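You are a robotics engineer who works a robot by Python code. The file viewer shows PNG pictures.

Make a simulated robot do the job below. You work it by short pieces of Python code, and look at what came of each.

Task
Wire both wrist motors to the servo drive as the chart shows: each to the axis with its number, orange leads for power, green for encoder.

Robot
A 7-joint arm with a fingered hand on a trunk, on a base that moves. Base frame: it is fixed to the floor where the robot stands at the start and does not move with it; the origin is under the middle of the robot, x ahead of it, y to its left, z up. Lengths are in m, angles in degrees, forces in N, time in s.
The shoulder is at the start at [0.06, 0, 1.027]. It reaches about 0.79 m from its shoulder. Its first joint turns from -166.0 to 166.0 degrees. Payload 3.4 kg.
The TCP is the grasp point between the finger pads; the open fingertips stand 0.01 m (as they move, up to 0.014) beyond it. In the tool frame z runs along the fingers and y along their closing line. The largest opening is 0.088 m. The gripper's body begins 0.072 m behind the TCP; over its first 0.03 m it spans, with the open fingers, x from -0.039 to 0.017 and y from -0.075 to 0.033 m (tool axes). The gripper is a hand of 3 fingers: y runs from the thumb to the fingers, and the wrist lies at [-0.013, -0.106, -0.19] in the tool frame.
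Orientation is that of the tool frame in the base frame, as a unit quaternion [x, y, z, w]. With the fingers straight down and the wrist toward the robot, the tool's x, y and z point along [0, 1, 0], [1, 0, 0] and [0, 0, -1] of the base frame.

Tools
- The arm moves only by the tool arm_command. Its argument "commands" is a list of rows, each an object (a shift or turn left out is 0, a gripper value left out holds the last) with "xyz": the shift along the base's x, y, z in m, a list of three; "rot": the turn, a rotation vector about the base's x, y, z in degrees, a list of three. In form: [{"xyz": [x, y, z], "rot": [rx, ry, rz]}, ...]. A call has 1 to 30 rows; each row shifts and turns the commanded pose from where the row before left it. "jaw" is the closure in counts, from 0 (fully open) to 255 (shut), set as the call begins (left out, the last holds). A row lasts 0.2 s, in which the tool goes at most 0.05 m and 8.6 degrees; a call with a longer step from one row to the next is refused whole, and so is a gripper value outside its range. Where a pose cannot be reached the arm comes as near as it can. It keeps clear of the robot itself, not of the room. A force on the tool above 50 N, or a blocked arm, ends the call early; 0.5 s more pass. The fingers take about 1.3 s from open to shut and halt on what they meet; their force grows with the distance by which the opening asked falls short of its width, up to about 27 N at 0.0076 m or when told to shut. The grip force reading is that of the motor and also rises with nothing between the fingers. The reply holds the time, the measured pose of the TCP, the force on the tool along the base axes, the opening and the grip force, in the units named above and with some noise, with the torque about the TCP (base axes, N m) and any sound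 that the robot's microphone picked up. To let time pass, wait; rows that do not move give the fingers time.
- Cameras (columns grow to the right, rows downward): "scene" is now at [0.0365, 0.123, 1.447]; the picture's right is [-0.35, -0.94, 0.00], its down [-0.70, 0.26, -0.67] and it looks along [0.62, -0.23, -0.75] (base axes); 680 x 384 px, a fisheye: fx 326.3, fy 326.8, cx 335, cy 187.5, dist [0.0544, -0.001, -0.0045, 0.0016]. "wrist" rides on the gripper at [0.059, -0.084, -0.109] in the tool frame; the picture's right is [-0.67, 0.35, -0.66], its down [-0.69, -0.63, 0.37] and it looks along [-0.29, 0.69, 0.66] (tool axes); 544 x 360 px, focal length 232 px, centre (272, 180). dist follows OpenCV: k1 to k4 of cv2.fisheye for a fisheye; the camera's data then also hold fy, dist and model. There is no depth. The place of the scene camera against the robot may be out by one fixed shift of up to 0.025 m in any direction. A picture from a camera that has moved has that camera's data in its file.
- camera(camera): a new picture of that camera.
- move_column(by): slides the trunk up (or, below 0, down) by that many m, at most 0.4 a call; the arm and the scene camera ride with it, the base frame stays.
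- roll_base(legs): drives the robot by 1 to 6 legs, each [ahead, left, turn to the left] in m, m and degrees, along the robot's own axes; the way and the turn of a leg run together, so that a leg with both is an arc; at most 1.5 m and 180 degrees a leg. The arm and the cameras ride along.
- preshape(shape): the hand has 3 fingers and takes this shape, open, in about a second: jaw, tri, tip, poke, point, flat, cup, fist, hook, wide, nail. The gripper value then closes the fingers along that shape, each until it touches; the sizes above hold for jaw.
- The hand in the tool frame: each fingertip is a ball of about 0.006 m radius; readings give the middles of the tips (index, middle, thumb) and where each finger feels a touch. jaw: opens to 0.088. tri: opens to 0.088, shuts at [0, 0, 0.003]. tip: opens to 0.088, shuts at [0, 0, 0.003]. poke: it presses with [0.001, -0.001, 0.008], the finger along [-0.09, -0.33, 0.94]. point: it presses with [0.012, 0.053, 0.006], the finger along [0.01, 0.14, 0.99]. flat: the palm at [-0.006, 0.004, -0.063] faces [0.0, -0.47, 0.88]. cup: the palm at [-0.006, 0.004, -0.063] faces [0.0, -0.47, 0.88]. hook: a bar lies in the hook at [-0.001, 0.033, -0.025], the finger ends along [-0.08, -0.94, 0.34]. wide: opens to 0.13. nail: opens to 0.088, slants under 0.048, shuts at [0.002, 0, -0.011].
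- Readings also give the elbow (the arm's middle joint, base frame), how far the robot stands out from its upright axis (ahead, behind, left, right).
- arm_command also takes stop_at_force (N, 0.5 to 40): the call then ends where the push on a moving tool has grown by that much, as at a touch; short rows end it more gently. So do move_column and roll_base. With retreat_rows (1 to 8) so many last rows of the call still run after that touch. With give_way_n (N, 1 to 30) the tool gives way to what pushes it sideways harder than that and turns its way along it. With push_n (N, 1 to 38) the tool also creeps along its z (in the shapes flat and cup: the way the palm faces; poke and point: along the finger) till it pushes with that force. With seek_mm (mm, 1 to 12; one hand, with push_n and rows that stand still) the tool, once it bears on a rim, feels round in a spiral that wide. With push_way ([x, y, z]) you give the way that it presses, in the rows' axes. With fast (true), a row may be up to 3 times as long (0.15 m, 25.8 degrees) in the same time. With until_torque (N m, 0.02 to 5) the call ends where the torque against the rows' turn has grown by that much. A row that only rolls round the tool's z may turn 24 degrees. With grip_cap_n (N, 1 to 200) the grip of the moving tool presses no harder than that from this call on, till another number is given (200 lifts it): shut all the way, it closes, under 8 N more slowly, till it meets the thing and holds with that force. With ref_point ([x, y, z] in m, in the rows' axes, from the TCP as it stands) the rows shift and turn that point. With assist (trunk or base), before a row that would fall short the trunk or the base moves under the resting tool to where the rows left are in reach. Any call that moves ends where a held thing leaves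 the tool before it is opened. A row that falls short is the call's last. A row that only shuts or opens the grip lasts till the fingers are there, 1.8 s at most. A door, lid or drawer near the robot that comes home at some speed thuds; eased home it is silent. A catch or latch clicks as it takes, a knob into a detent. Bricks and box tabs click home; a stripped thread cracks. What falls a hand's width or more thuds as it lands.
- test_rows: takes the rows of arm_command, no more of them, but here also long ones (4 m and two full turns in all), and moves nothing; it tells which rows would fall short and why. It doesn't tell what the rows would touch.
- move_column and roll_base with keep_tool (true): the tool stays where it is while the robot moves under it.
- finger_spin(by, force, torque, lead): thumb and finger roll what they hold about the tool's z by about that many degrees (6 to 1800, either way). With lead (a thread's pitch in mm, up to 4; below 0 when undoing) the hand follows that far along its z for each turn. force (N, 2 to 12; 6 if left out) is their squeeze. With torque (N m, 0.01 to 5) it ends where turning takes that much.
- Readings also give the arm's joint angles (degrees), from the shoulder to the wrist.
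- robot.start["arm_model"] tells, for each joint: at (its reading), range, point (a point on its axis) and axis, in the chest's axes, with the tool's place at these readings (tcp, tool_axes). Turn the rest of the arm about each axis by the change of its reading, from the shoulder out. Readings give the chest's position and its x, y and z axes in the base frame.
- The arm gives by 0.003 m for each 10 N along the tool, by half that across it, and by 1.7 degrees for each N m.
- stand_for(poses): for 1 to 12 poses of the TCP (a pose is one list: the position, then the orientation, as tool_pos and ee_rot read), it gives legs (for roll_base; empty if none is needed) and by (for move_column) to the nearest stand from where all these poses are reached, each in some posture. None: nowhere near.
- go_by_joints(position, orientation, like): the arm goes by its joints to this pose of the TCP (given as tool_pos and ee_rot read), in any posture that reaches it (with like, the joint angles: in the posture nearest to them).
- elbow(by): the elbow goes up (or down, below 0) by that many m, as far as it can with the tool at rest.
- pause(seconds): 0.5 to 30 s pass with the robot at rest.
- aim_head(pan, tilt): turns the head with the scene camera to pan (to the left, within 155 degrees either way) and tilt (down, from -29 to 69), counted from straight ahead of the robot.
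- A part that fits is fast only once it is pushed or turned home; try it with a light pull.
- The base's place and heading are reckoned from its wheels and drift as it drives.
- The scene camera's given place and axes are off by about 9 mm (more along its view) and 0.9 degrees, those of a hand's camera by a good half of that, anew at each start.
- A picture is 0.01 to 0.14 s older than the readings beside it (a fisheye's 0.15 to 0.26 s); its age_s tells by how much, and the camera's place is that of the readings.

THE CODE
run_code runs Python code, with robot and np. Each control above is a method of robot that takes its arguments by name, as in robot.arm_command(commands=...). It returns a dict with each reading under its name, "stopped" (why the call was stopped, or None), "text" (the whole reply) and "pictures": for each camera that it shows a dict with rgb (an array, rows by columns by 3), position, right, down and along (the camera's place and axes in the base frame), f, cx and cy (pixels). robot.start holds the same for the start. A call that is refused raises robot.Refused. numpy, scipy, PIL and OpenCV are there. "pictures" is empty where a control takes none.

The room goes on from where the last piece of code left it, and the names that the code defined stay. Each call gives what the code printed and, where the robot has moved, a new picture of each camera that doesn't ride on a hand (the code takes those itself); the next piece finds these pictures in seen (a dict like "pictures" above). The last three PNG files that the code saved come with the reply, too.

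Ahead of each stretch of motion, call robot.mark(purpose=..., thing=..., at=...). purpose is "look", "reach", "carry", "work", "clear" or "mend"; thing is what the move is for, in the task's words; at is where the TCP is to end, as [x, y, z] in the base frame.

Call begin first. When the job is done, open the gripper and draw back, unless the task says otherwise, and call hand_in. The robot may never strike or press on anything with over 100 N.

Request:
begin()

```text
The code runs in /workdir/runs/start0.
clock: 0.0
tool_pos: [0.4645, 0.0039, 1.0795]
ee_rot: [0.707, 0.707, 0.001, -0.001]
ft_force: [0.1, 1.2, -0.5]
wrist_torque: [0.03, 0.0, 0.0]
finger_gap: 0.0875
grasp_force: 0.2
shape: jaw
fingertips: [[0.0048, 0.0486, 0.0019], [-0.0091, 0.05, 0.0033], [0.0004, -0.0503, 0.0012]]
joint angles: [-5.0, -10.2, -6.0, 110.1, -0.5, 43.1, -1.0]
elbow: [0.0476, -0.0044, 1.2884]
trunk travel left (down, up): [-0.5, 0.09]
robot x, y, heading: [0.0006, -0.003, -0.0]
stands out: [0.529, 0.245, 0.24, 0.237]
chest position: [-0.0004, 0.0016, 1.0274]
chest axes: [[1.0, 0.0, 0.0005], [0.0, 1.0, -0.0005], [-0.0005, 0.0005, 1.0]]
head pan, tilt: [-20.2, 48.3]
at 0 s; pictures: scene
```

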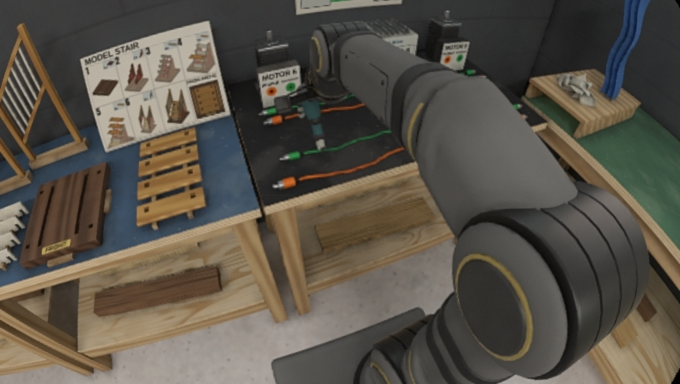

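```python
from PIL import Image
import json
def summ(d,depth=0):
    for k,v in d.items():
        if k=='pictures':
            for c,p in v.items():
                print('pic',c,{kk:(vv if kk!='rgb' else vv.shape) for kk,vv in p.items()})
        elif k!='text': print(k,v)
summ(robot.start)
r=robot.camera(camera='wrist'); summ(r)
w=r['pictures']['wrist']
Image.fromarray(w['rgb']).resize((1088*3//2,720*3//2),Image.LANCZOS).save('w.png')
s=robot.camera(camera='scene')['pictures']['scene']
Image.fromarray(s['rgb']).resize((680*3,384*3),Image.LANCZOS).save('s.png')
print([m for m in dir(robot) if not m.startswith('_')])
```

```text
stopped None
clock 0.0
tool_pos [0.4645, 0.0039, 1.0795]
ee_rot [0.707, 0.707, 0.001, -0.001]
ft_force [0.1, 1.2, -0.5]
wrist_torque [0.03, 0.0, 0.0]
finger_gap 0.0875
grasp_force 0.2
shape jaw
fingertips [[0.0048, 0.0486, 0.0019], [-0.0091, 0.05, 0.0033], [0.0004, -0.0503, 0.0012]]
joint angles [-5.0, -10.2, -6.0, 110.1, -0.5, 43.1, -1.0]
elbow [0.0476, -0.0044, 1.2884]
trunk travel left (down, up) [-0.5, 0.09]
robot x, y, heading [0.0006, -0.003, -0.0]
stands out [0.529, 0.245, 0.24, 0.237]
chest position [-0.0004, 0.0016, 1.0274]
chest axes [[1.0, 0.0, 0.0005], [0.0, 1.0, -0.0005], [-0.0005, 0.0005, 1.0]]
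head pan, tilt [-20.2, 48.3]
pic scene {'position': array([0.0365, 0.123 , 1.447 ]), 'right': array([-3.454e-01, -9.385e-01,  3.000e-04]), 'down': array([-0.7007,  0.2577, -0.6653]), 'along': array([ 0.6242, -0.23  , -0.7466]), 'f': 326.3, 'cx': 335.0, 'cy': 187.5, 'fy': 326.8, 'dist': array([ 0.0544, -0.001 , -0.0045,  0.0016]), 'model': 'fisheye', 'age_s': 0.201, 'rgb': (384, 680, 3)}
pic wrist {'position': array([0.382 , 0.063 , 1.1886]), 'right': array([ 0.3475, -0.6697,  0.6564]), 'down': array([-0.6288, -0.6857, -0.3667]), 'along': array([ 0.6956, -0.2853, -0.6593]), 'f': 232.4, 'cx': 272.0, 'cy': 180.0, 'age_s': 0.043, 'rgb': (360, 544, 3)}
arm_model {'at': [-5.02, -10.18, -5.99, 110.07, -0.46, 43.06, -1.0], 'range': [[-164.0, 164.0], [-84.0, 118.0], [-147.0, 147.0], [2.0, 147.0], [-164.0, 164.0], [-115.0, 115.0], [-172.0, 172.0]], 'point': [[0.0605, -0.0005, -0.1532], [0.0605, -0.0005, 0.0003], [0.0468, -0.0018, 0.0772], [0.0485, -0.0053, 0.2626], [0.1524, -0.0072, 0.2791], [0.3604, -0.0097, 0.2426], [0.4025, -0.0097, 0.1866]], 'axis': [[-0.0005, 0.0005, -1.0], [-0.0875, 0.9962, 0.0006], [-0.1756, -0.016, 0.9843], [0.0153, 0.9997, 0.019], [0.9848, -0.0118, -0.1732], [0.0139, 0.9998, 0.011], [0.6014, 0.0004, -0.7989]], 'slides': [False, False, False, False, False, False, False], 'tcp': [0.4662, 0.0031, 0.0527], 'tool_axes': [[0.0, 1.0, 0.0006], [1.0, 0.0, -0.0005], [-0.0005, 0.0006, -1.0]]}
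stopped None
taken 
pic wrist {'position': array([0.382 , 0.063 , 1.1886]), 'right': array([ 0.3475, -0.6697,  0.6564]), 'down': array([-0.6288, -0.6857, -0.3667]), 'along': array([ 0.6956, -0.2853, -0.6593]), 'f': 232.4, 'cx': 272.0, 'cy': 180.0, 'age_s': 0.043, 'rgb': (360, 544, 3)}
['Refused', 'start']
at 0 s; pictures: w.png
```

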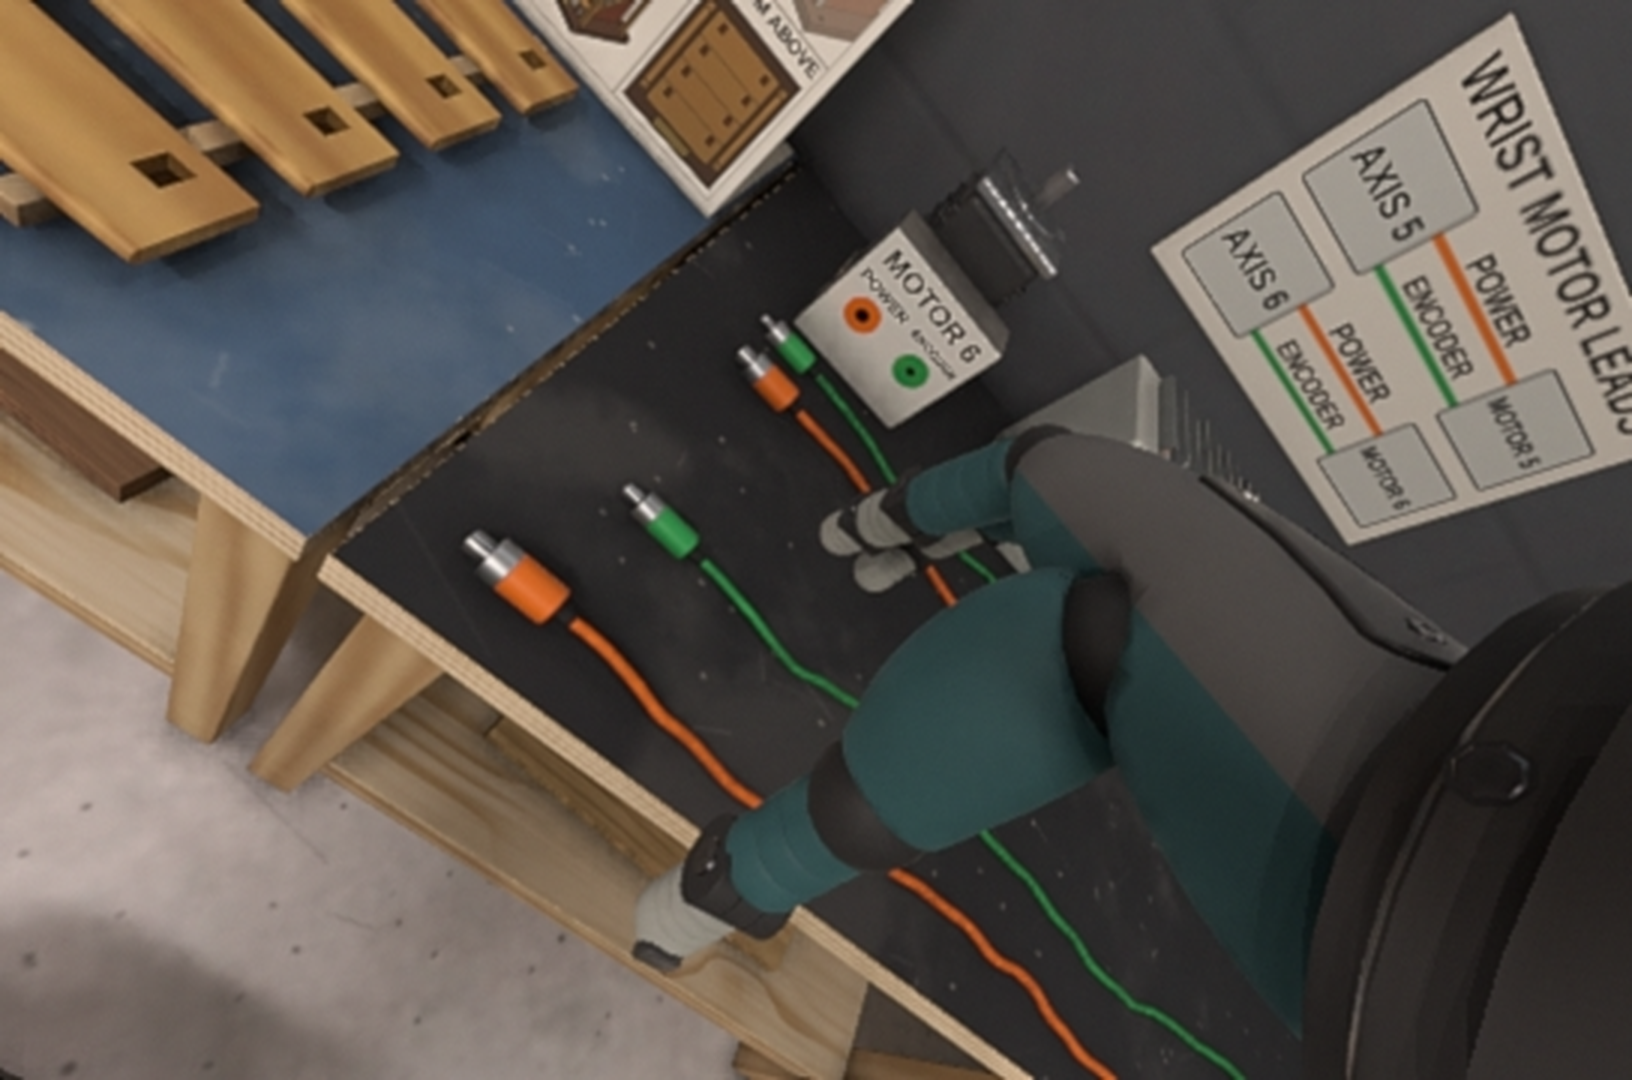

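View /workdir/runs/start0/s.png

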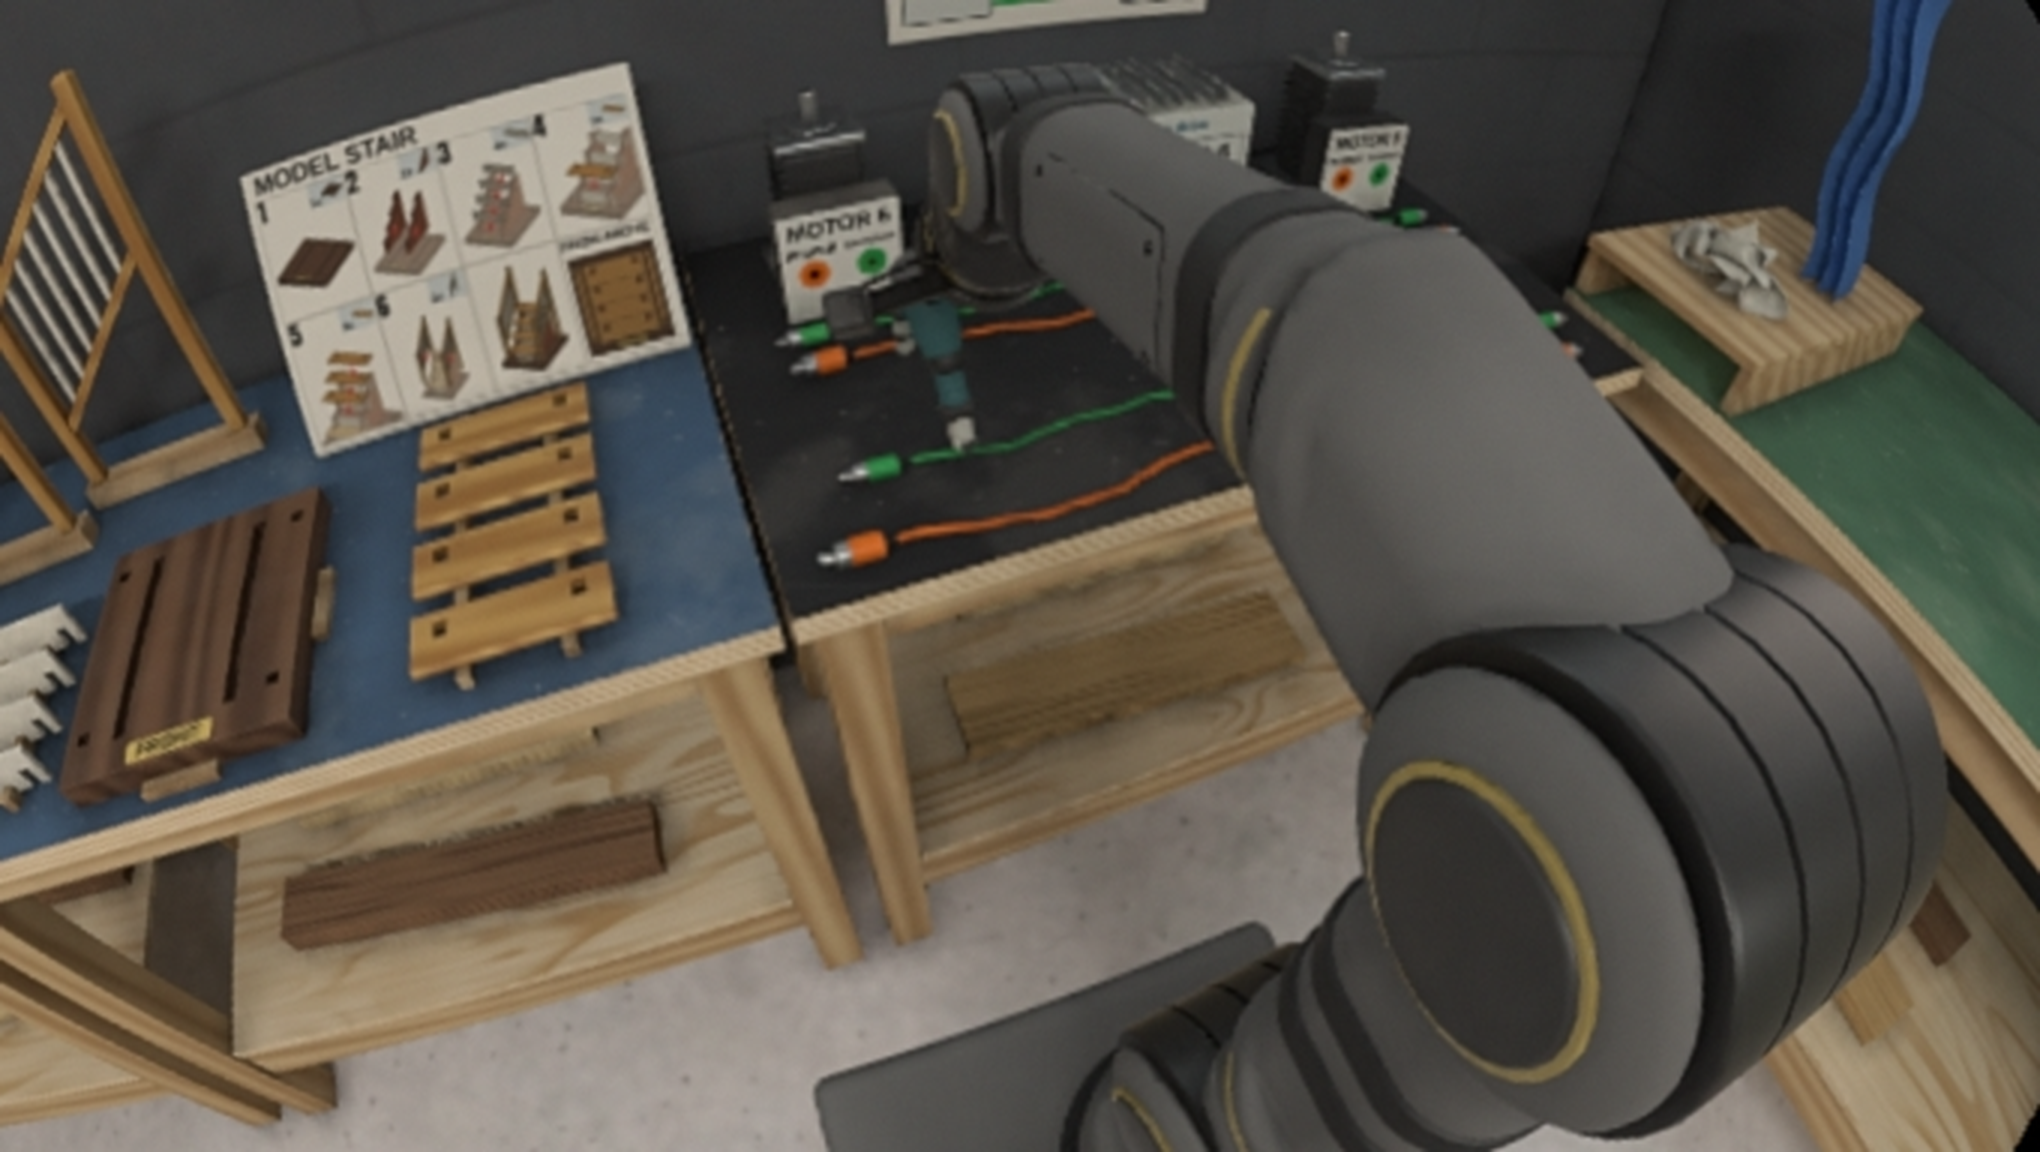

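```python
import cv2
from scipy.spatial.transform import Rotation as Rot
np.set_printoptions(precision=4,suppress=True,linewidth=160)
def ray(p,u,v):
    if p.get('model')=='fisheye':
        K=np.array([[p['f'],0,p['cx']],[0,p['fy'],p['cy']],[0,0,1]])
        x,y=cv2.fisheye.undistortPoints(np.array([[[u,v]]],float),K,np.array(p['dist']))[0,0]
    else:
        x,y=(u-p['cx'])/p['f'],(v-p['cy'])/p['f']
    d=x*np.array(p['right'])+y*np.array(p['down'])+np.array(p['along'])
    return np.array(p['position']),d/np.linalg.norm(d)
def proj(p,P):
    P=np.atleast_2d(P)-p['position']
    c=np.stack([P@p['right'],P@p['down'],P@p['along']],1)
    if p.get('model')=='fisheye':
        r=np.hypot(c[:,0],c[:,1]); th=np.arctan2(r,c[:,2]); k=p['dist']
        td=th*(1+k[0]*th**2+k[1]*th**4+k[2]*th**6+k[3]*th**8)
        return np.stack([p['f']*td*c[:,0]/r+p['cx'],p['fy']*td*c[:,1]/r+p['cy']],1)
    return np.stack([p['f']*c[:,0]/c[:,2]+p['cx'],p['f']*c[:,1]/c[:,2]+p['cy']],1)
def tri(*rs):
    A=np.zeros((3,3));b=np.zeros(3)
    for o,d in rs:
        M=np.eye(3)-np.outer(d,d);A+=M;b+=M@o
    P=np.linalg.solve(A,b)
    return P,[round(float(np.linalg.norm(np.cross(P-o,d))),4) for o,d in rs]
def onz(p,u,v,z):
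    o,d=ray(p,u,v); return o+d*(z-o[2])/d[2]
def onx(p,u,v,x):
    o,d=ray(p,u,v); return o+d*(x-o[0])/d[0]
def crop(p,u0,v0,u1,v1,k,name,grid=10):
    from PIL import ImageDraw
    im=Image.fromarray(p['rgb']).crop((u0,v0,u1,v1)).resize(((u1-u0)*k,(v1-v0)*k),Image.BICUBIC)
    d=ImageDraw.Draw(im)
    if grid:
        for u in range((u0//grid+1)*grid,u1,grid):
            x=(u-u0+.5)*k; d.line([(x,0),(x,8)],fill=(255,255,0)); d.text((x+2,8),str(u),fill=(255,255,0))
        for v in range((v0//grid+1)*grid,v1,grid):
            y=(v-v0+.5)*k; d.line([(0,y),(8,y)],fill=(255,255,0)); d.text((10,y-5),str(v),fill=(255,255,0))
    im.save(name); return im
s0=s; w0=w
def up(u,v,k): return ((u+.5)/k-.5,(v+.5)/k-.5)
pairs={'m6 pow':((815,273),(862,315)),'m6 enc':((872,261),(910,372)),
'O1 body':((868,547),(535,590)),'G1 body':((883,467),(672,533)),'O2 body':((831,359),(778,390)),'G2 body':((815,332),(796,353)),
'O1 tip':((822,558),(472,542)),'G1 tip':((841,477),(628,491)),'bench corner':((790,622),(333,556)),
'm6 TL':((777,218),(903,228)),'m6 TR':((897,196),(1001,355)),'m6 BL':((790,322),(797,323))}
for k,(a,b) in pairs.items():
    print(k,tri(ray(s0,*up(*a,3)),ray(w0,*up(*b,3))))
```

```text
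m6 pow (array([ 1.313 , -0.0444,  0.6856]), [0.0001, 0.0001])
m6 enc (array([ 1.103 , -0.0977,  0.805 ]), [0.0083, 0.0083])
O1 body (array([0.5268, 0.0479, 0.92  ]), [0.0026, 0.0026])
G1 body (array([0.5642, 0.0241, 0.9599]), [0.001, 0.001])
O2 body (array([0.3775, 0.0701, 1.1963]), [0.0071, 0.0071])
G2 body (array([0.9888, 0.0068, 0.789 ]), [0.0102, 0.0102])
O1 tip (array([0.5269, 0.0803, 0.9193]), [0.0052, 0.0052])
G1 tip (array([0.5732, 0.0514, 0.9507]), [0.0046, 0.0046])
bench corner (array([0.5041, 0.1139, 0.8845]), [0.0066, 0.0066])
m6 TL (array([1.1038, 0.0198, 0.8963]), [0.0008, 0.0008])
m6 TR (array([ 1.0158, -0.1152,  0.9353]), [0.0075, 0.0075])
m6 BL (array([1.3402, 0.0043, 0.5843]), [0.0071, 0.0071])
at 0 s; pictures: none, as the robot has not moved
```

```python
for n,uv in {'leg foot a':(897,944),'leg foot b':(929,935),'blue leg':(833,968),'blue leg b':(862,958),'base corner L':(815,1085),'base corner R':(1262,922)}.items():
    print(n,onz(s0,*up(*uv,3),0),onz(s0,*up(*uv,3),0.25))
print('w leg',onz(w0,*up(288,792,3),0),onz(w0,*up(250,770,3),0),onz(w0,*up(212,742,3),0))
for z in (0.80,0.85,0.88,0.9,0.92):
    print(z)
    for n,uv in {'corner':(790,622),'cornerR':(1640,368),'m6BL':(790,322),'O1':(868,547),'G1':(883,467),'O2':(831,359),'G2':(815,332),'G2r':(1410,217),'G1r':(1548,320),'back':(690,255)}.items():
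        print('  ',n,onz(s0,*up(*uv,3),z), onz(w0,*up(*{'corner':(333,556),'m6BL':(797,323),'O1':(535,590),'G1':(672,533),'O2':(778,390),'G2':(796,353)}[n],3),z) if n in('corner','m6BL','O1','G1','O2','G2') else '')
crop(s0,240,0,560,220,5,'a.png',20)
```

```text
leg foot a [0.5763 0.1007 0.    ] [0.4831 0.1046 0.25  ]
leg foot b [ 0.5744  0.0499 -0.    ] [0.4815 0.0625 0.25  ]
blue leg [ 0.5698  0.2046 -0.    ] [0.4777 0.1905 0.25  ]
blue leg b [ 0.5716  0.158  -0.    ] [0.4791 0.152  0.25  ]
base corner L [0.4039 0.2786 0.    ] [0.3404 0.2517 0.25  ]
base corner R [ 0.4064 -0.4393  0.    ] [ 0.3425 -0.3421  0.25  ]
w leg [0.5715 0.0409 0.    ] [0.5688 0.0939 0.    ] [0.5715 0.1504 0.    ]
0.8
   corner [0.5784 0.1195 0.8   ] [0.5346 0.1201 0.8   ]
   cornerR [ 0.6114 -0.9541  0.8   ] 
   m6BL [1.0232 0.0313 0.8   ] [0.9904 0.0274 0.8   ]
   O1 [0.6392 0.0339 0.8   ] [0.5908 0.0374 0.8   ]
   G1 [ 0.7374 -0.007   0.8   ] [ 0.6915 -0.0048  0.8   ]
   O2 [0.9313 0.0016 0.8   ] [0.894  0.0004 0.8   ]
   G2 [0.9908 0.0076 0.8   ] [0.9545 0.0093 0.8   ]
   G2r [ 1.0122 -0.87    0.8   ] 
   G1r [ 0.7331 -0.8922  0.8   ] 
   back [1.2405 0.1296 0.8   ] 
0.85
   corner [0.5365 0.1198 0.85  ] [0.5149 0.1127 0.85  ]
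   cornerR [ 0.567  -0.8708  0.85  ] 
   m6BL [0.947  0.0384 0.85  ] [0.9122 0.0319 0.85  ]
   O1 [0.5926 0.0408 0.85  ] [0.564  0.0407 0.85  ]
   G1 [0.6832 0.003  0.85  ] [0.6517 0.0039 0.85  ]
   O2 [0.8622 0.011  0.85  ] [0.8281 0.0085 0.85  ]
   G2 [0.9171 0.0165 0.85  ] [0.8808 0.0162 0.85  ]
   G2r [ 0.9368 -0.7933  0.85  ] 
   G1r [ 0.6793 -0.8137  0.85  ] 
   back [1.1474 0.1291 0.85  ] 
0.88
   corner [0.5114 0.1199 0.88  ] [0.5032 0.1083 0.88  ]
   cornerR [ 0.5403 -0.8209  0.88  ] 
   m6BL [0.9012 0.0426 0.88  ] [0.8652 0.0347 0.88  ]
   O1 [0.5647 0.0449 0.88  ] [0.5478 0.0427 0.88  ]
   G1 [0.6507 0.0091 0.88  ] [0.6278 0.0091 0.88  ]
   O2 [0.8207 0.0166 0.88  ] [0.7886 0.0133 0.88  ]
   G2 [0.8728 0.0218 0.88  ] [0.8366 0.0203 0.88  ]
   G2r [ 0.8916 -0.7472  0.88  ] 
   G1r [ 0.647  -0.7667  0.88  ] 
   back [1.0916 0.1288 0.88  ] 
0.9
   corner [0.4946 0.1201 0.9   ] [0.4953 0.1054 0.9   ]
   cornerR [ 0.5225 -0.7876  0.9   ] 
   m6BL [0.8707 0.0455 0.9   ] [0.8339 0.0365 0.9   ]
   O1 [0.546  0.0476 0.9   ] [0.5371 0.044  0.9   ]
   G1 [0.6291 0.0131 0.9   ] [0.6119 0.0126 0.9   ]
   O2 [0.793  0.0203 0.9   ] [0.7622 0.0165 0.9   ]
   G2 [0.8433 0.0254 0.9   ] [0.8071 0.0231 0.9   ]
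   G2r [ 0.8614 -0.7165  0.9   ] 
   G1r [ 0.6254 -0.7353  0.9   ] 
   back [1.0544 0.1286 0.9   ] 
0.92
   corner [0.4779 0.1202 0.92  ] [0.4875 0.1024 0.92  ]
   cornerR [ 0.5048 -0.7543  0.92  ] 
   m6BL [0.8402 0.0483 0.92  ] [0.8026 0.0384 0.92  ]
   O1 [0.5274 0.0504 0.92  ] [0.5264 0.0453 0.92  ]
   G1 [0.6074 0.0171 0.92  ] [0.5959 0.0161 0.92  ]
   O2 [0.7654 0.0241 0.92  ] [0.7359 0.0197 0.92  ]
   G2 [0.8138 0.029  0.92  ] [0.7777 0.0259 0.92  ]
   G2r [ 0.8313 -0.6858  0.92  ] 
   G1r [ 0.6039 -0.7039  0.92  ] 
   back [1.0172 0.1283 0.92  ]
at 0 s; pictures: a.png
```

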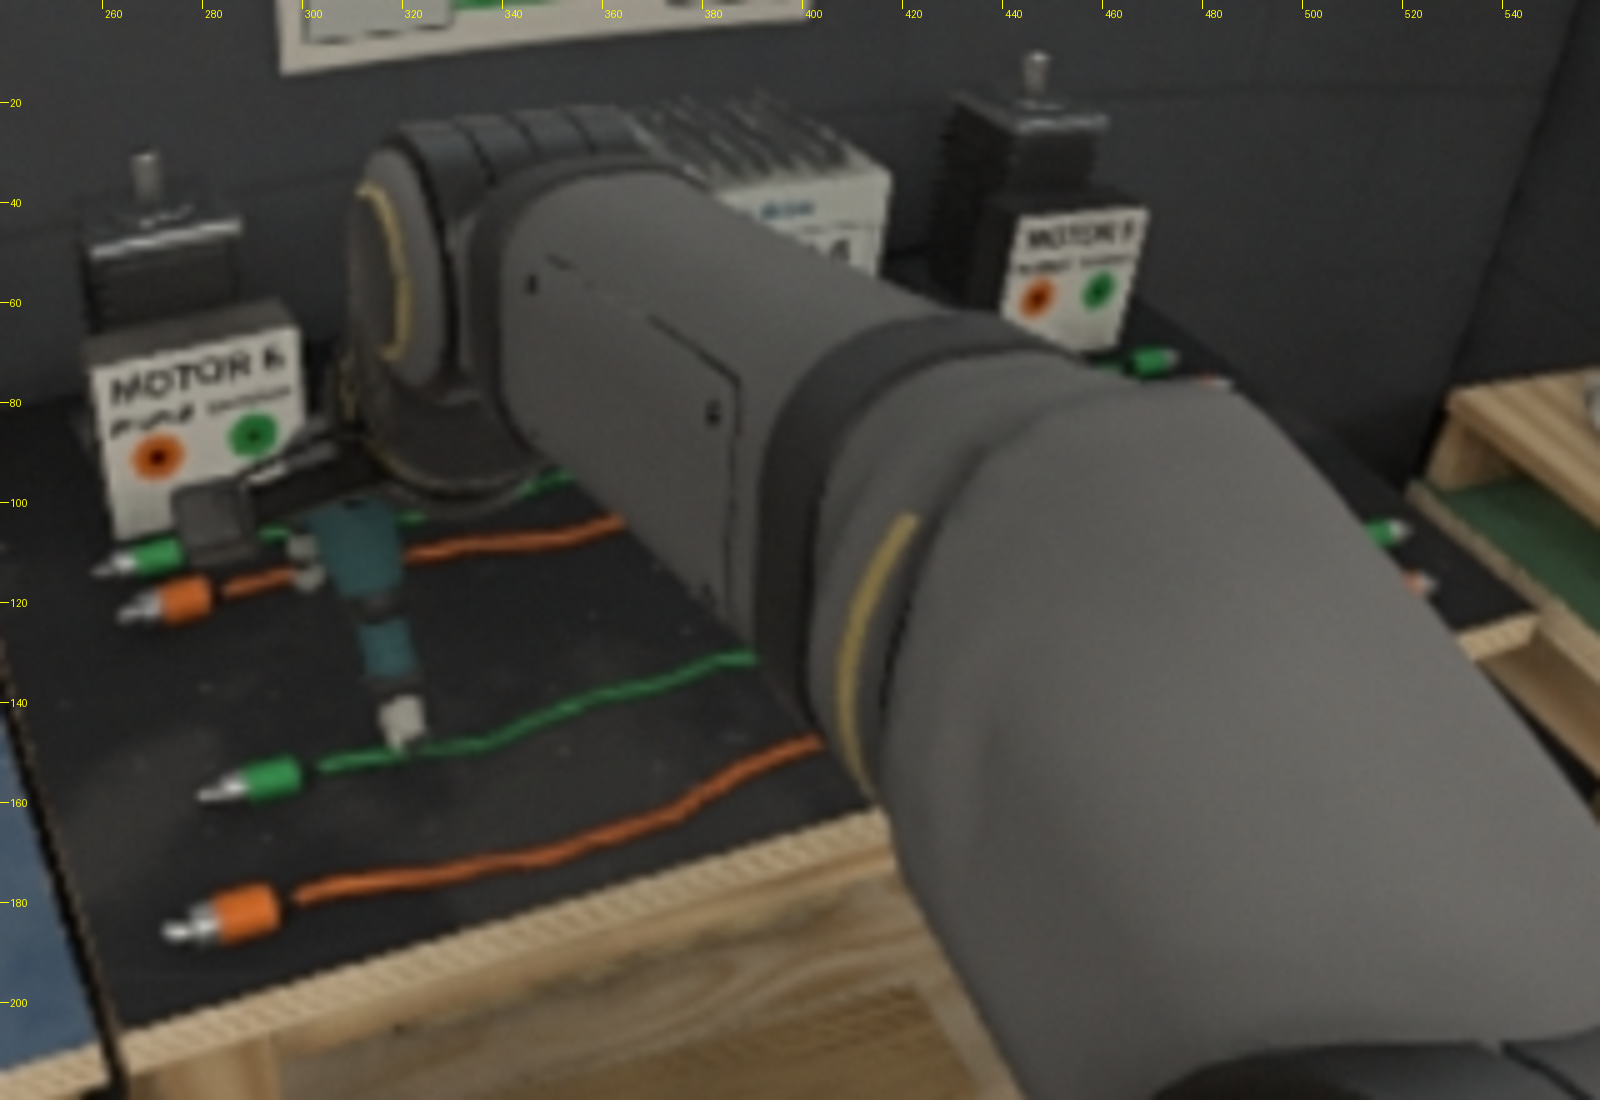

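```python
LOG=[]
def state(r):
    global cur
    cur=r
    print({k:r[k] for k in ('stopped','clock','tool_pos','ee_rot','ft_force','wrist_torque','finger_gap','grasp_force','joint angles','elbow','robot x, y, heading','chest position') if k in r})
    extra=[l for l in r['text'].split('\n') if not any(l.startswith(k) for k in ('clock','tool_pos','ee_rot','ft_force','wrist_torque','finger_gap','grasp_force','joint angles','elbow','robot x','chest','head pan','trunk travel','shape','stands out'))]
    print(extra)
def snap(tag):
    pw=robot.camera(camera='wrist')['pictures']['wrist']; ps=robot.camera(camera='scene')['pictures']['scene']
    LOG.append(dict(tag=tag,w=pw,s=ps,r=cur)); print('snap',len(LOG)-1,tag)
    return pw,ps
def big(p,name,k=3):
    h,w_=p['rgb'].shape[:2]; crop(p,0,0,w_,h,k,name,20)
cur=robot.start
LOG.append(dict(tag='start',w=w0,s=s0,r=robot.start))
robot.mark(purpose='reach',thing='rear green lead, left plug',at=[0.665,-0.02,1.08])
r=robot.roll_base(legs=[[0.2,-0.02,0]]); state(r); print(r['stands out'])
w1,s1=snap('stand1'); big(w1,'w.png'); big(s1,'s1.png')
```

```text
{'stopped': None, 'clock': 1.9, 'tool_pos': [0.663, -0.0136, 1.0795], 'ee_rot': [0.706, 0.708, 0.0, 0.002], 'ft_force': [1.2, -0.6, 0.2], 'wrist_torque': [0.0, 0.0, 0.0], 'finger_gap': 0.0876, 'grasp_force': 0.0, 'joint angles': [-5.0, -10.1, -5.9, 110.0, -0.5, 43.0, -0.9], 'elbow': [0.2464, -0.0239, 1.2873], 'robot x, y, heading': [0.1989, -0.02, 0.3], 'chest position': [0.1975, -0.0185, 1.0259]}
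['fingertips: [[0.0048, 0.0486, 0.0019], [-0.0091, 0.05, 0.0033], [0.0004, -0.0503, 0.0012]]']
[0.529, 0.254, 0.249, 0.25]
snap 1 stand1
at 2 s; pictures: scene, w.png
```

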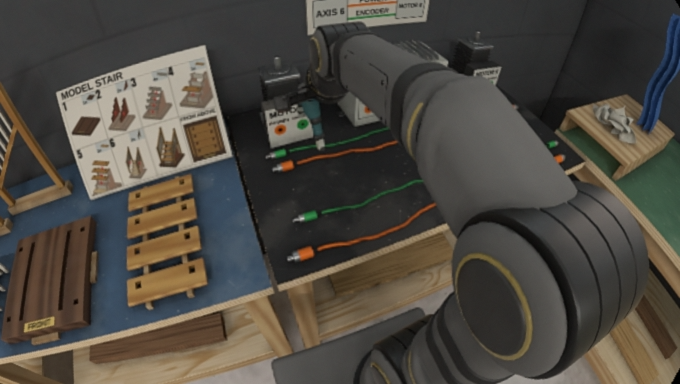

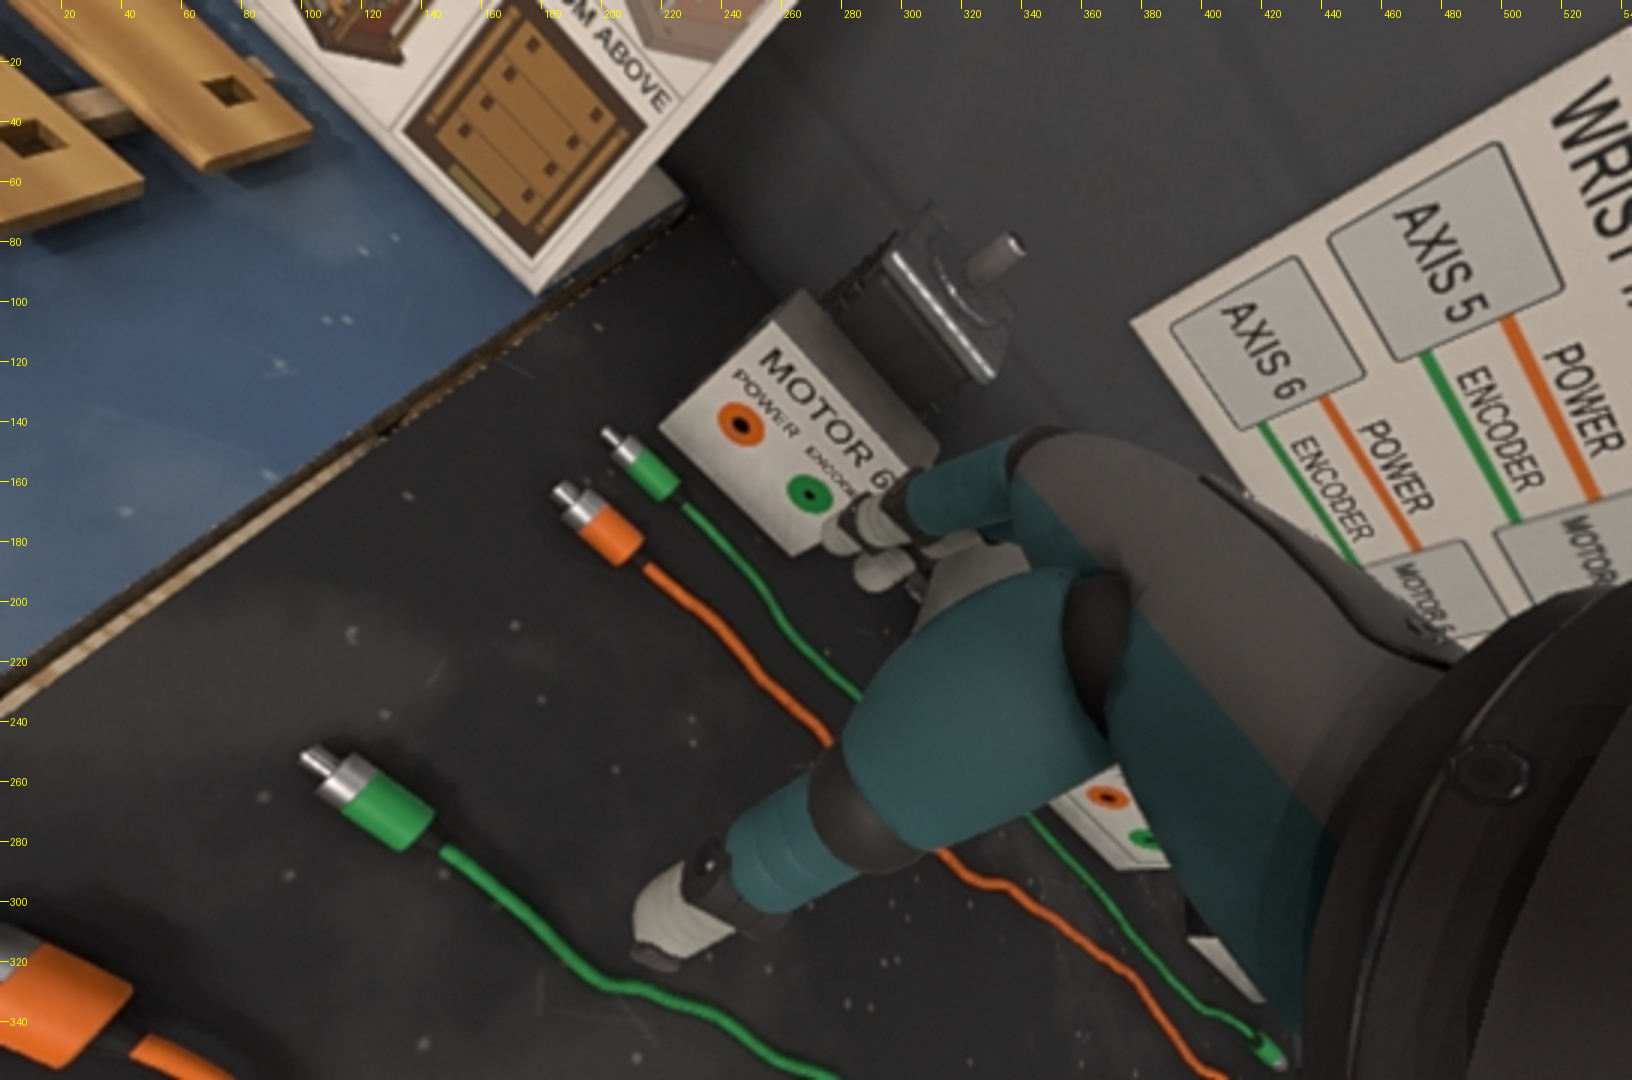

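```python
crop(w1,170,90,330,200,9,'a.png',10)
crop(w0,230,60,350,150,12,'b.png',10)
crop(s1,250,40,410,190,8,'c.png',10)
```

```text
at 2 s; pictures: a.png, b.png, c.png
```

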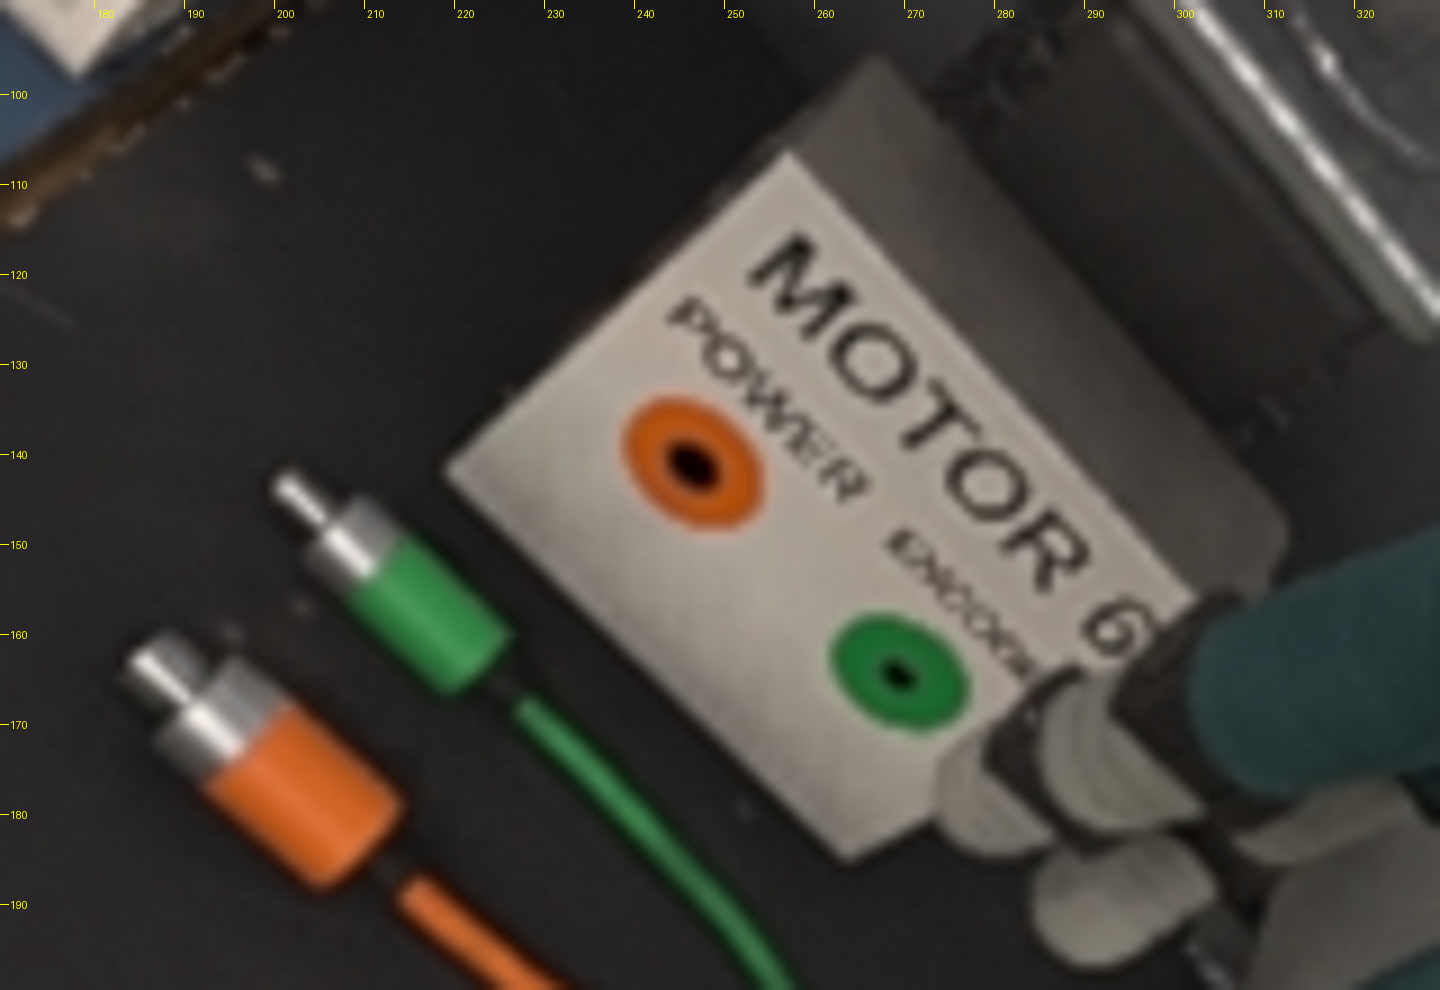

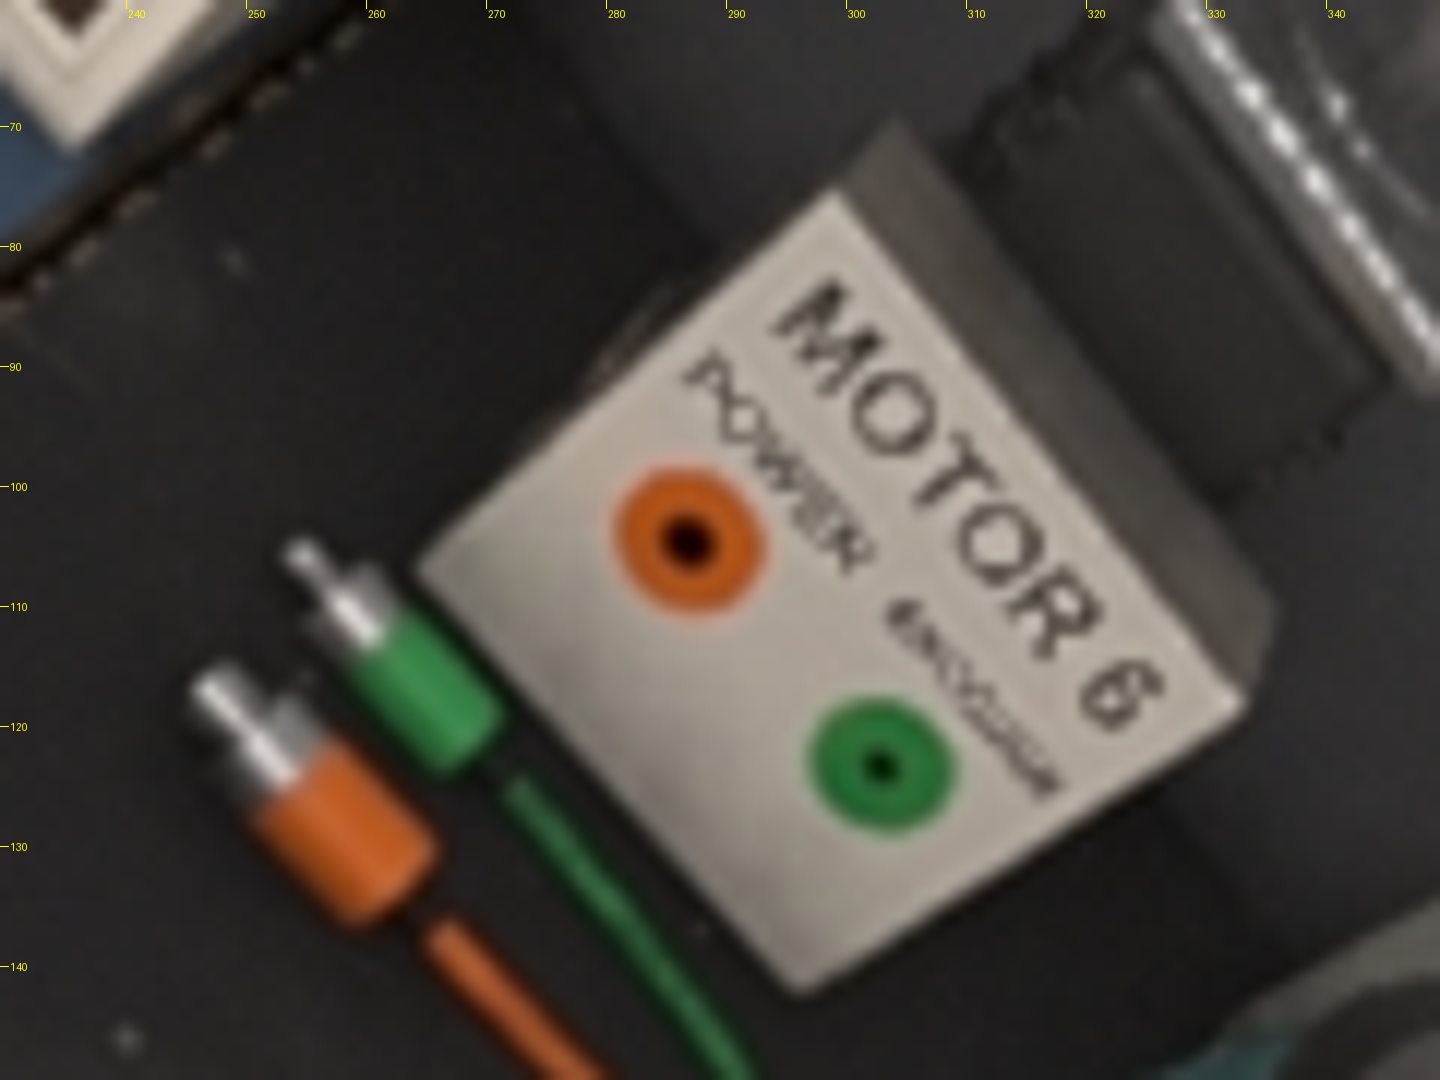

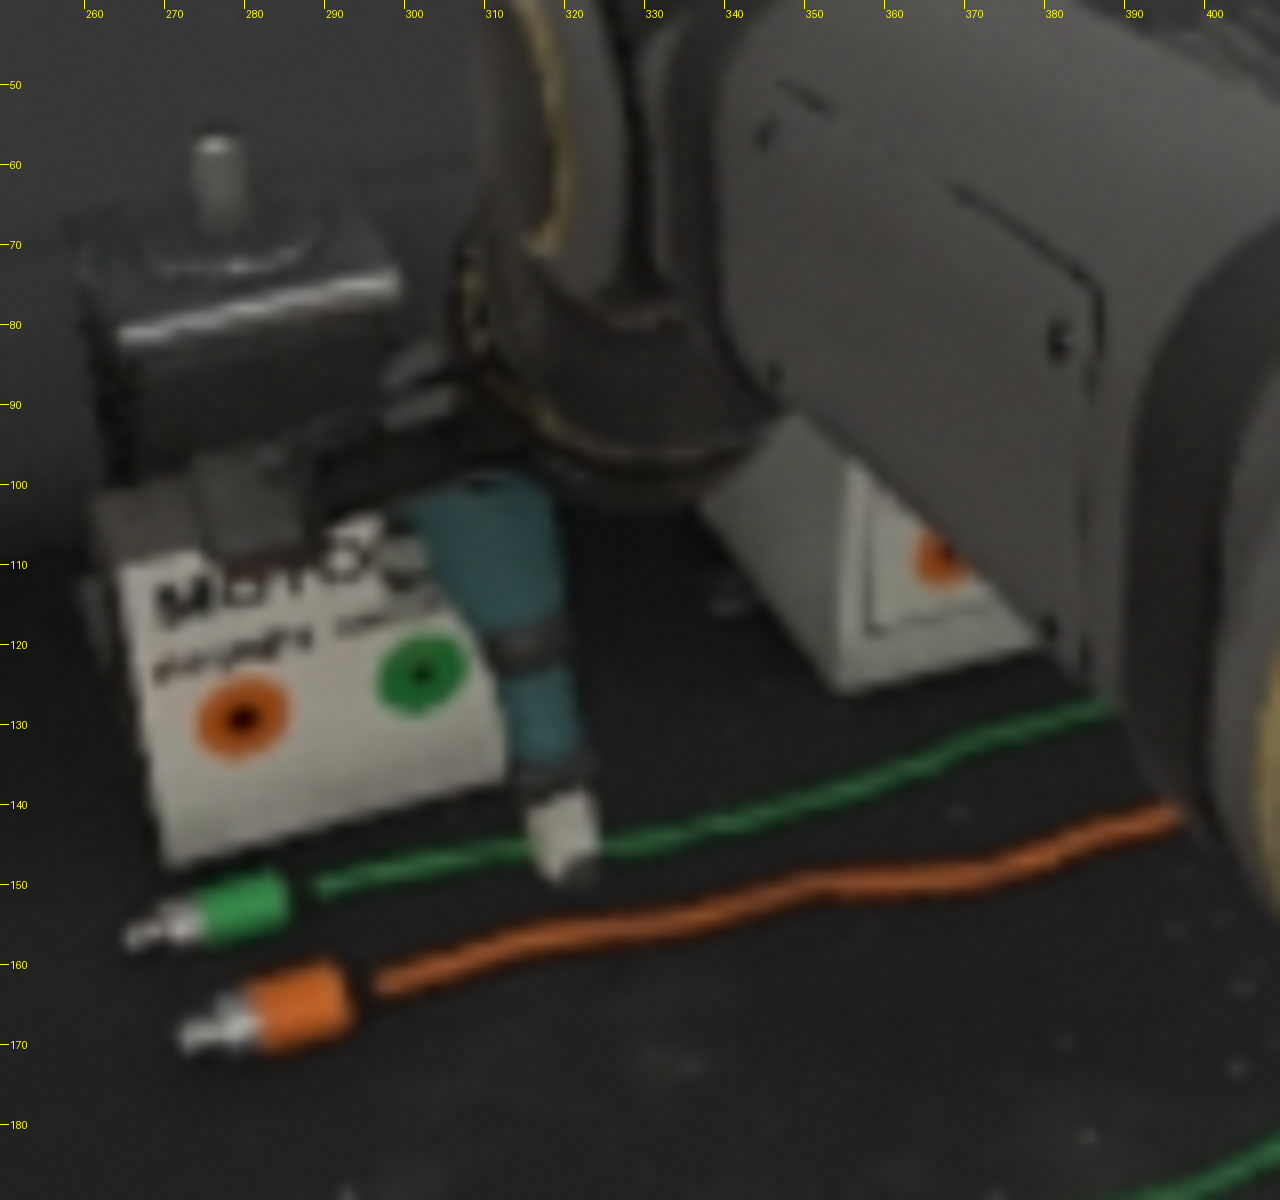

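```python
def cp(x,y,u0,v0,k): return (u0+x/k-.5,v0+y/k-.5)
A=lambda x,y:cp(x,y,170,90,9); B=lambda x,y:cp(x,y,230,60,12); C=lambda x,y:cp(x,y,250,40,8)
pts={'pow':(A(693,465),B(689,541),C(243,718)),'enc':(A(899,674),B(881,766),C(421,674)),'TL':(A(788,148),B(835,188),C(120,567)),'BL':(A(443,470),B(413,570),C(166,866)),
'BR':(A(848,863),B(801,997),C(506,778)),'TLback':(A(880,53),B(895,113),C(90,497)),'speck':(A(263,170),B(234,261),None),'speck2':(A(745,807),B(703,930),None),
'G2tip':(A(281,479),B(296,548),C(126,938)),'G2body':(A(430,615),B(427,690),C(246,908)),'O2tip':(A(146,655),B(210,682),C(182,1037)),'O2body':(A(303,794),B(345,831),C(299,1006)),
'G2cab':(A(522,705),B(513,785),C(316,886)),'O2cab':(A(408,885),B(438,930),C(376,986))}
for k,(a,b,c) in pts.items():
    P,e=tri(ray(w1,*a),ray(w0,*b))
    print(k,P,e, (proj(s1,P)[0]-c) if c else '')
for n,a,b in (('G1body',(388,812),(672,533)),('G1tip',(305,755),(628,491)),('sp',(515,625),(722,439)),('sp2',(408,495),(651,344)),('shaft',(1015,243),(1072,177)),('chart',(1130,321),(1151,248)),('card',(535,294),(708,217))):
    print(n,tri(ray(w1,*up(*a,3)),ray(w0,*up(*b,3))))
```

```text
pow [0.8911 0.0045 0.9135] [0.0, 0.0] [3.9792 7.2138]
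enc [ 0.8938 -0.0553  0.9127] [0.0002, 0.0002] [3.5993 7.1847]
TL [0.8864 0.0362 0.9821] [0.0001, 0.0001] [4.2342 8.4093]
BL [0.8945 0.0359 0.8588] [0.0001, 0.0001] [4.2637 6.3951]
BR [ 0.8959 -0.0876  0.8605] [0.0004, 0.0004] [5.1505 5.9988]
TLback [0.9277 0.0365 0.9829] [0.0003, 0.0003] [4.6263 7.9046]
speck [0.9167 0.1043 0.8611] [0.0004, 0.0004] 
speck2 [ 0.8877 -0.0606  0.8582] [0.0003, 0.0003] 
G2tip [0.853  0.056  0.8689] [0.0001, 0.0001] [4.6869 6.5965]
G2body [0.8554 0.0188 0.8681] [0.0002, 0.0002] [3.4146 6.4623]
O2tip [0.8014 0.0499 0.8707] [0.0002, 0.0002] [4.3185 6.7424]
O2body [0.8034 0.014  0.8689] [0.0001, 0.0001] [3.5522 6.9429]
G2cab [ 0.8545 -0.0062  0.8689] [0.0001, 0.0001] [3.9713 6.8576]
O2cab [ 0.8047 -0.0112  0.8683] [0.0001, 0.0001] [3.5004 6.7696]
G1body (array([0.6429, 0.0057, 0.861 ]), [0.0001, 0.0001])
G1tip (array([0.6427, 0.0418, 0.8616]), [0.0008, 0.0008])
sp (array([0.7365, 0.0179, 0.8557]), [0.0002, 0.0002])
sp2 (array([0.7527, 0.0944, 0.8546]), [0.0005, 0.0005])
shaft (array([ 0.9699, -0.0236,  1.072 ]), [0.0014, 0.0014])
chart (array([ 1.0927, -0.1366,  1.0673]), [0.0014, 0.0014])
card (array([0.8976, 0.1387, 0.8616]), [0.0006, 0.0006])
at 2 s; pictures: none, as the robot has not moved
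```

```python
from scipy.spatial.transform import Slerp
from scipy.interpolate import CubicSpline, PchipInterpolator
def pose(r=None):
    r=r or cur; return np.array(r['tool_pos']),Rot.from_quat(r['ee_rot'])
def grip_R(yaw,t,lean,side):
    """plug axis (toward pin) has heading yaw; t = tilt of fingers toward the pin; side=+1: tool x toward pin, -1: away. lean: roll raising the finger side"""
    a=np.array([np.cos(np.radians(yaw)),np.sin(np.radians(yaw)),0]); u=np.array([0,0,1.]); t=np.radians(t)
    z=a*np.sin(t)-u*np.cos(t); x=side*(a*np.cos(t)+u*np.sin(t)); y=np.cross(z,x)
    R=Rot.from_matrix(np.stack([x,y,z],1))
    ax=np.cross(y,u); ax/=np.linalg.norm(ax)
    return Rot.from_rotvec(ax*np.radians(lean))*R
def path_rows(way,step=0.04,ang=7.5,start=None,ease=True):
    p0,R0=start or pose()
    P=[p0]+[np.array(w[0],float) for w in way]; Rs=[R0]+[w[1] for w in way]
    c=[0]
    for i in range(1,len(P)):
        c.append(c[-1]+max(np.linalg.norm(P[i]-P[i-1])/step,np.degrees((Rs[i]*Rs[i-1].inv()).magnitude())/ang,1e-3))
    c=np.array(c); sp=PchipInterpolator(c,np.array(P)) if len(P)>2 else (lambda t:P[0]+(P[1]-P[0])*t/c[-1])
    sl=Slerp(c,Rot.concatenate(Rs))
    n=max(1,int(np.ceil(c[-1])))+(1 if ease and c[-1]>2 else 0)
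    while True:
        wts=np.ones(n)
        if ease and n>2: wts[0]=wts[-1]=0.5
        ts=np.concatenate([[0],np.cumsum(wts)/wts.sum()*c[-1]]); ts[-1]=c[-1]; ts=np.clip(ts,0,c[-1])
        Q=np.array([sp(t) for t in ts]); RR=sl(ts)
        rows=[dict(xyz=(Q[i+1]-Q[i]).tolist(),rot=(RR[i+1]*RR[i].inv()).as_rotvec(degrees=True).tolist()) for i in range(n)]
        if all(np.linalg.norm(r['xyz'])<0.0495 and np.linalg.norm(r['rot'])<8.5 for r in rows): return rows
        n+=1
def test(way,**k):
    rows=path_rows(way,**k); r=robot.test_rows(commands=rows); print(len(rows),r['text']); return rows
def go(way,step=0.04,ang=7.5,hold=0,**k):
    rows=path_rows(way,step,ang)+[dict(xyz=[0,0,0])]*hold
    r=robot.arm_command(commands=rows,**k); state(r); return r
Rg=grip_R(91,30,12,1); print(Rg.as_matrix())
Ri=grip_R(0,30,0,1)
test([([0.825,0.015,0.935],Rg),([0.855,0.019,0.868],Rg)])
test([([0.825,0.015,0.935],Rg),([0.80,-0.02,0.935],grip_R(45,30,6,1)),([0.83,-0.055,0.913],Ri),([0.87,-0.055,0.913],Ri)])
```

```text
[[-0.1191  0.978   0.1713]
 [ 0.8641  0.0171  0.5031]
 [ 0.4891  0.2079 -0.8471]]
9 every row is in reach
fingertips at the last pose, as now bent (base frame): [[0.903, 0.025, 0.879], [0.906, 0.013, 0.871], [0.807, 0.018, 0.857]]
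24 every row is in reach
fingertips at the last pose, as now bent (base frame): [[0.876, -0.104, 0.914], [0.864, -0.105, 0.906], [0.871, -0.005, 0.912]]
at 2 s; pictures: scene
```

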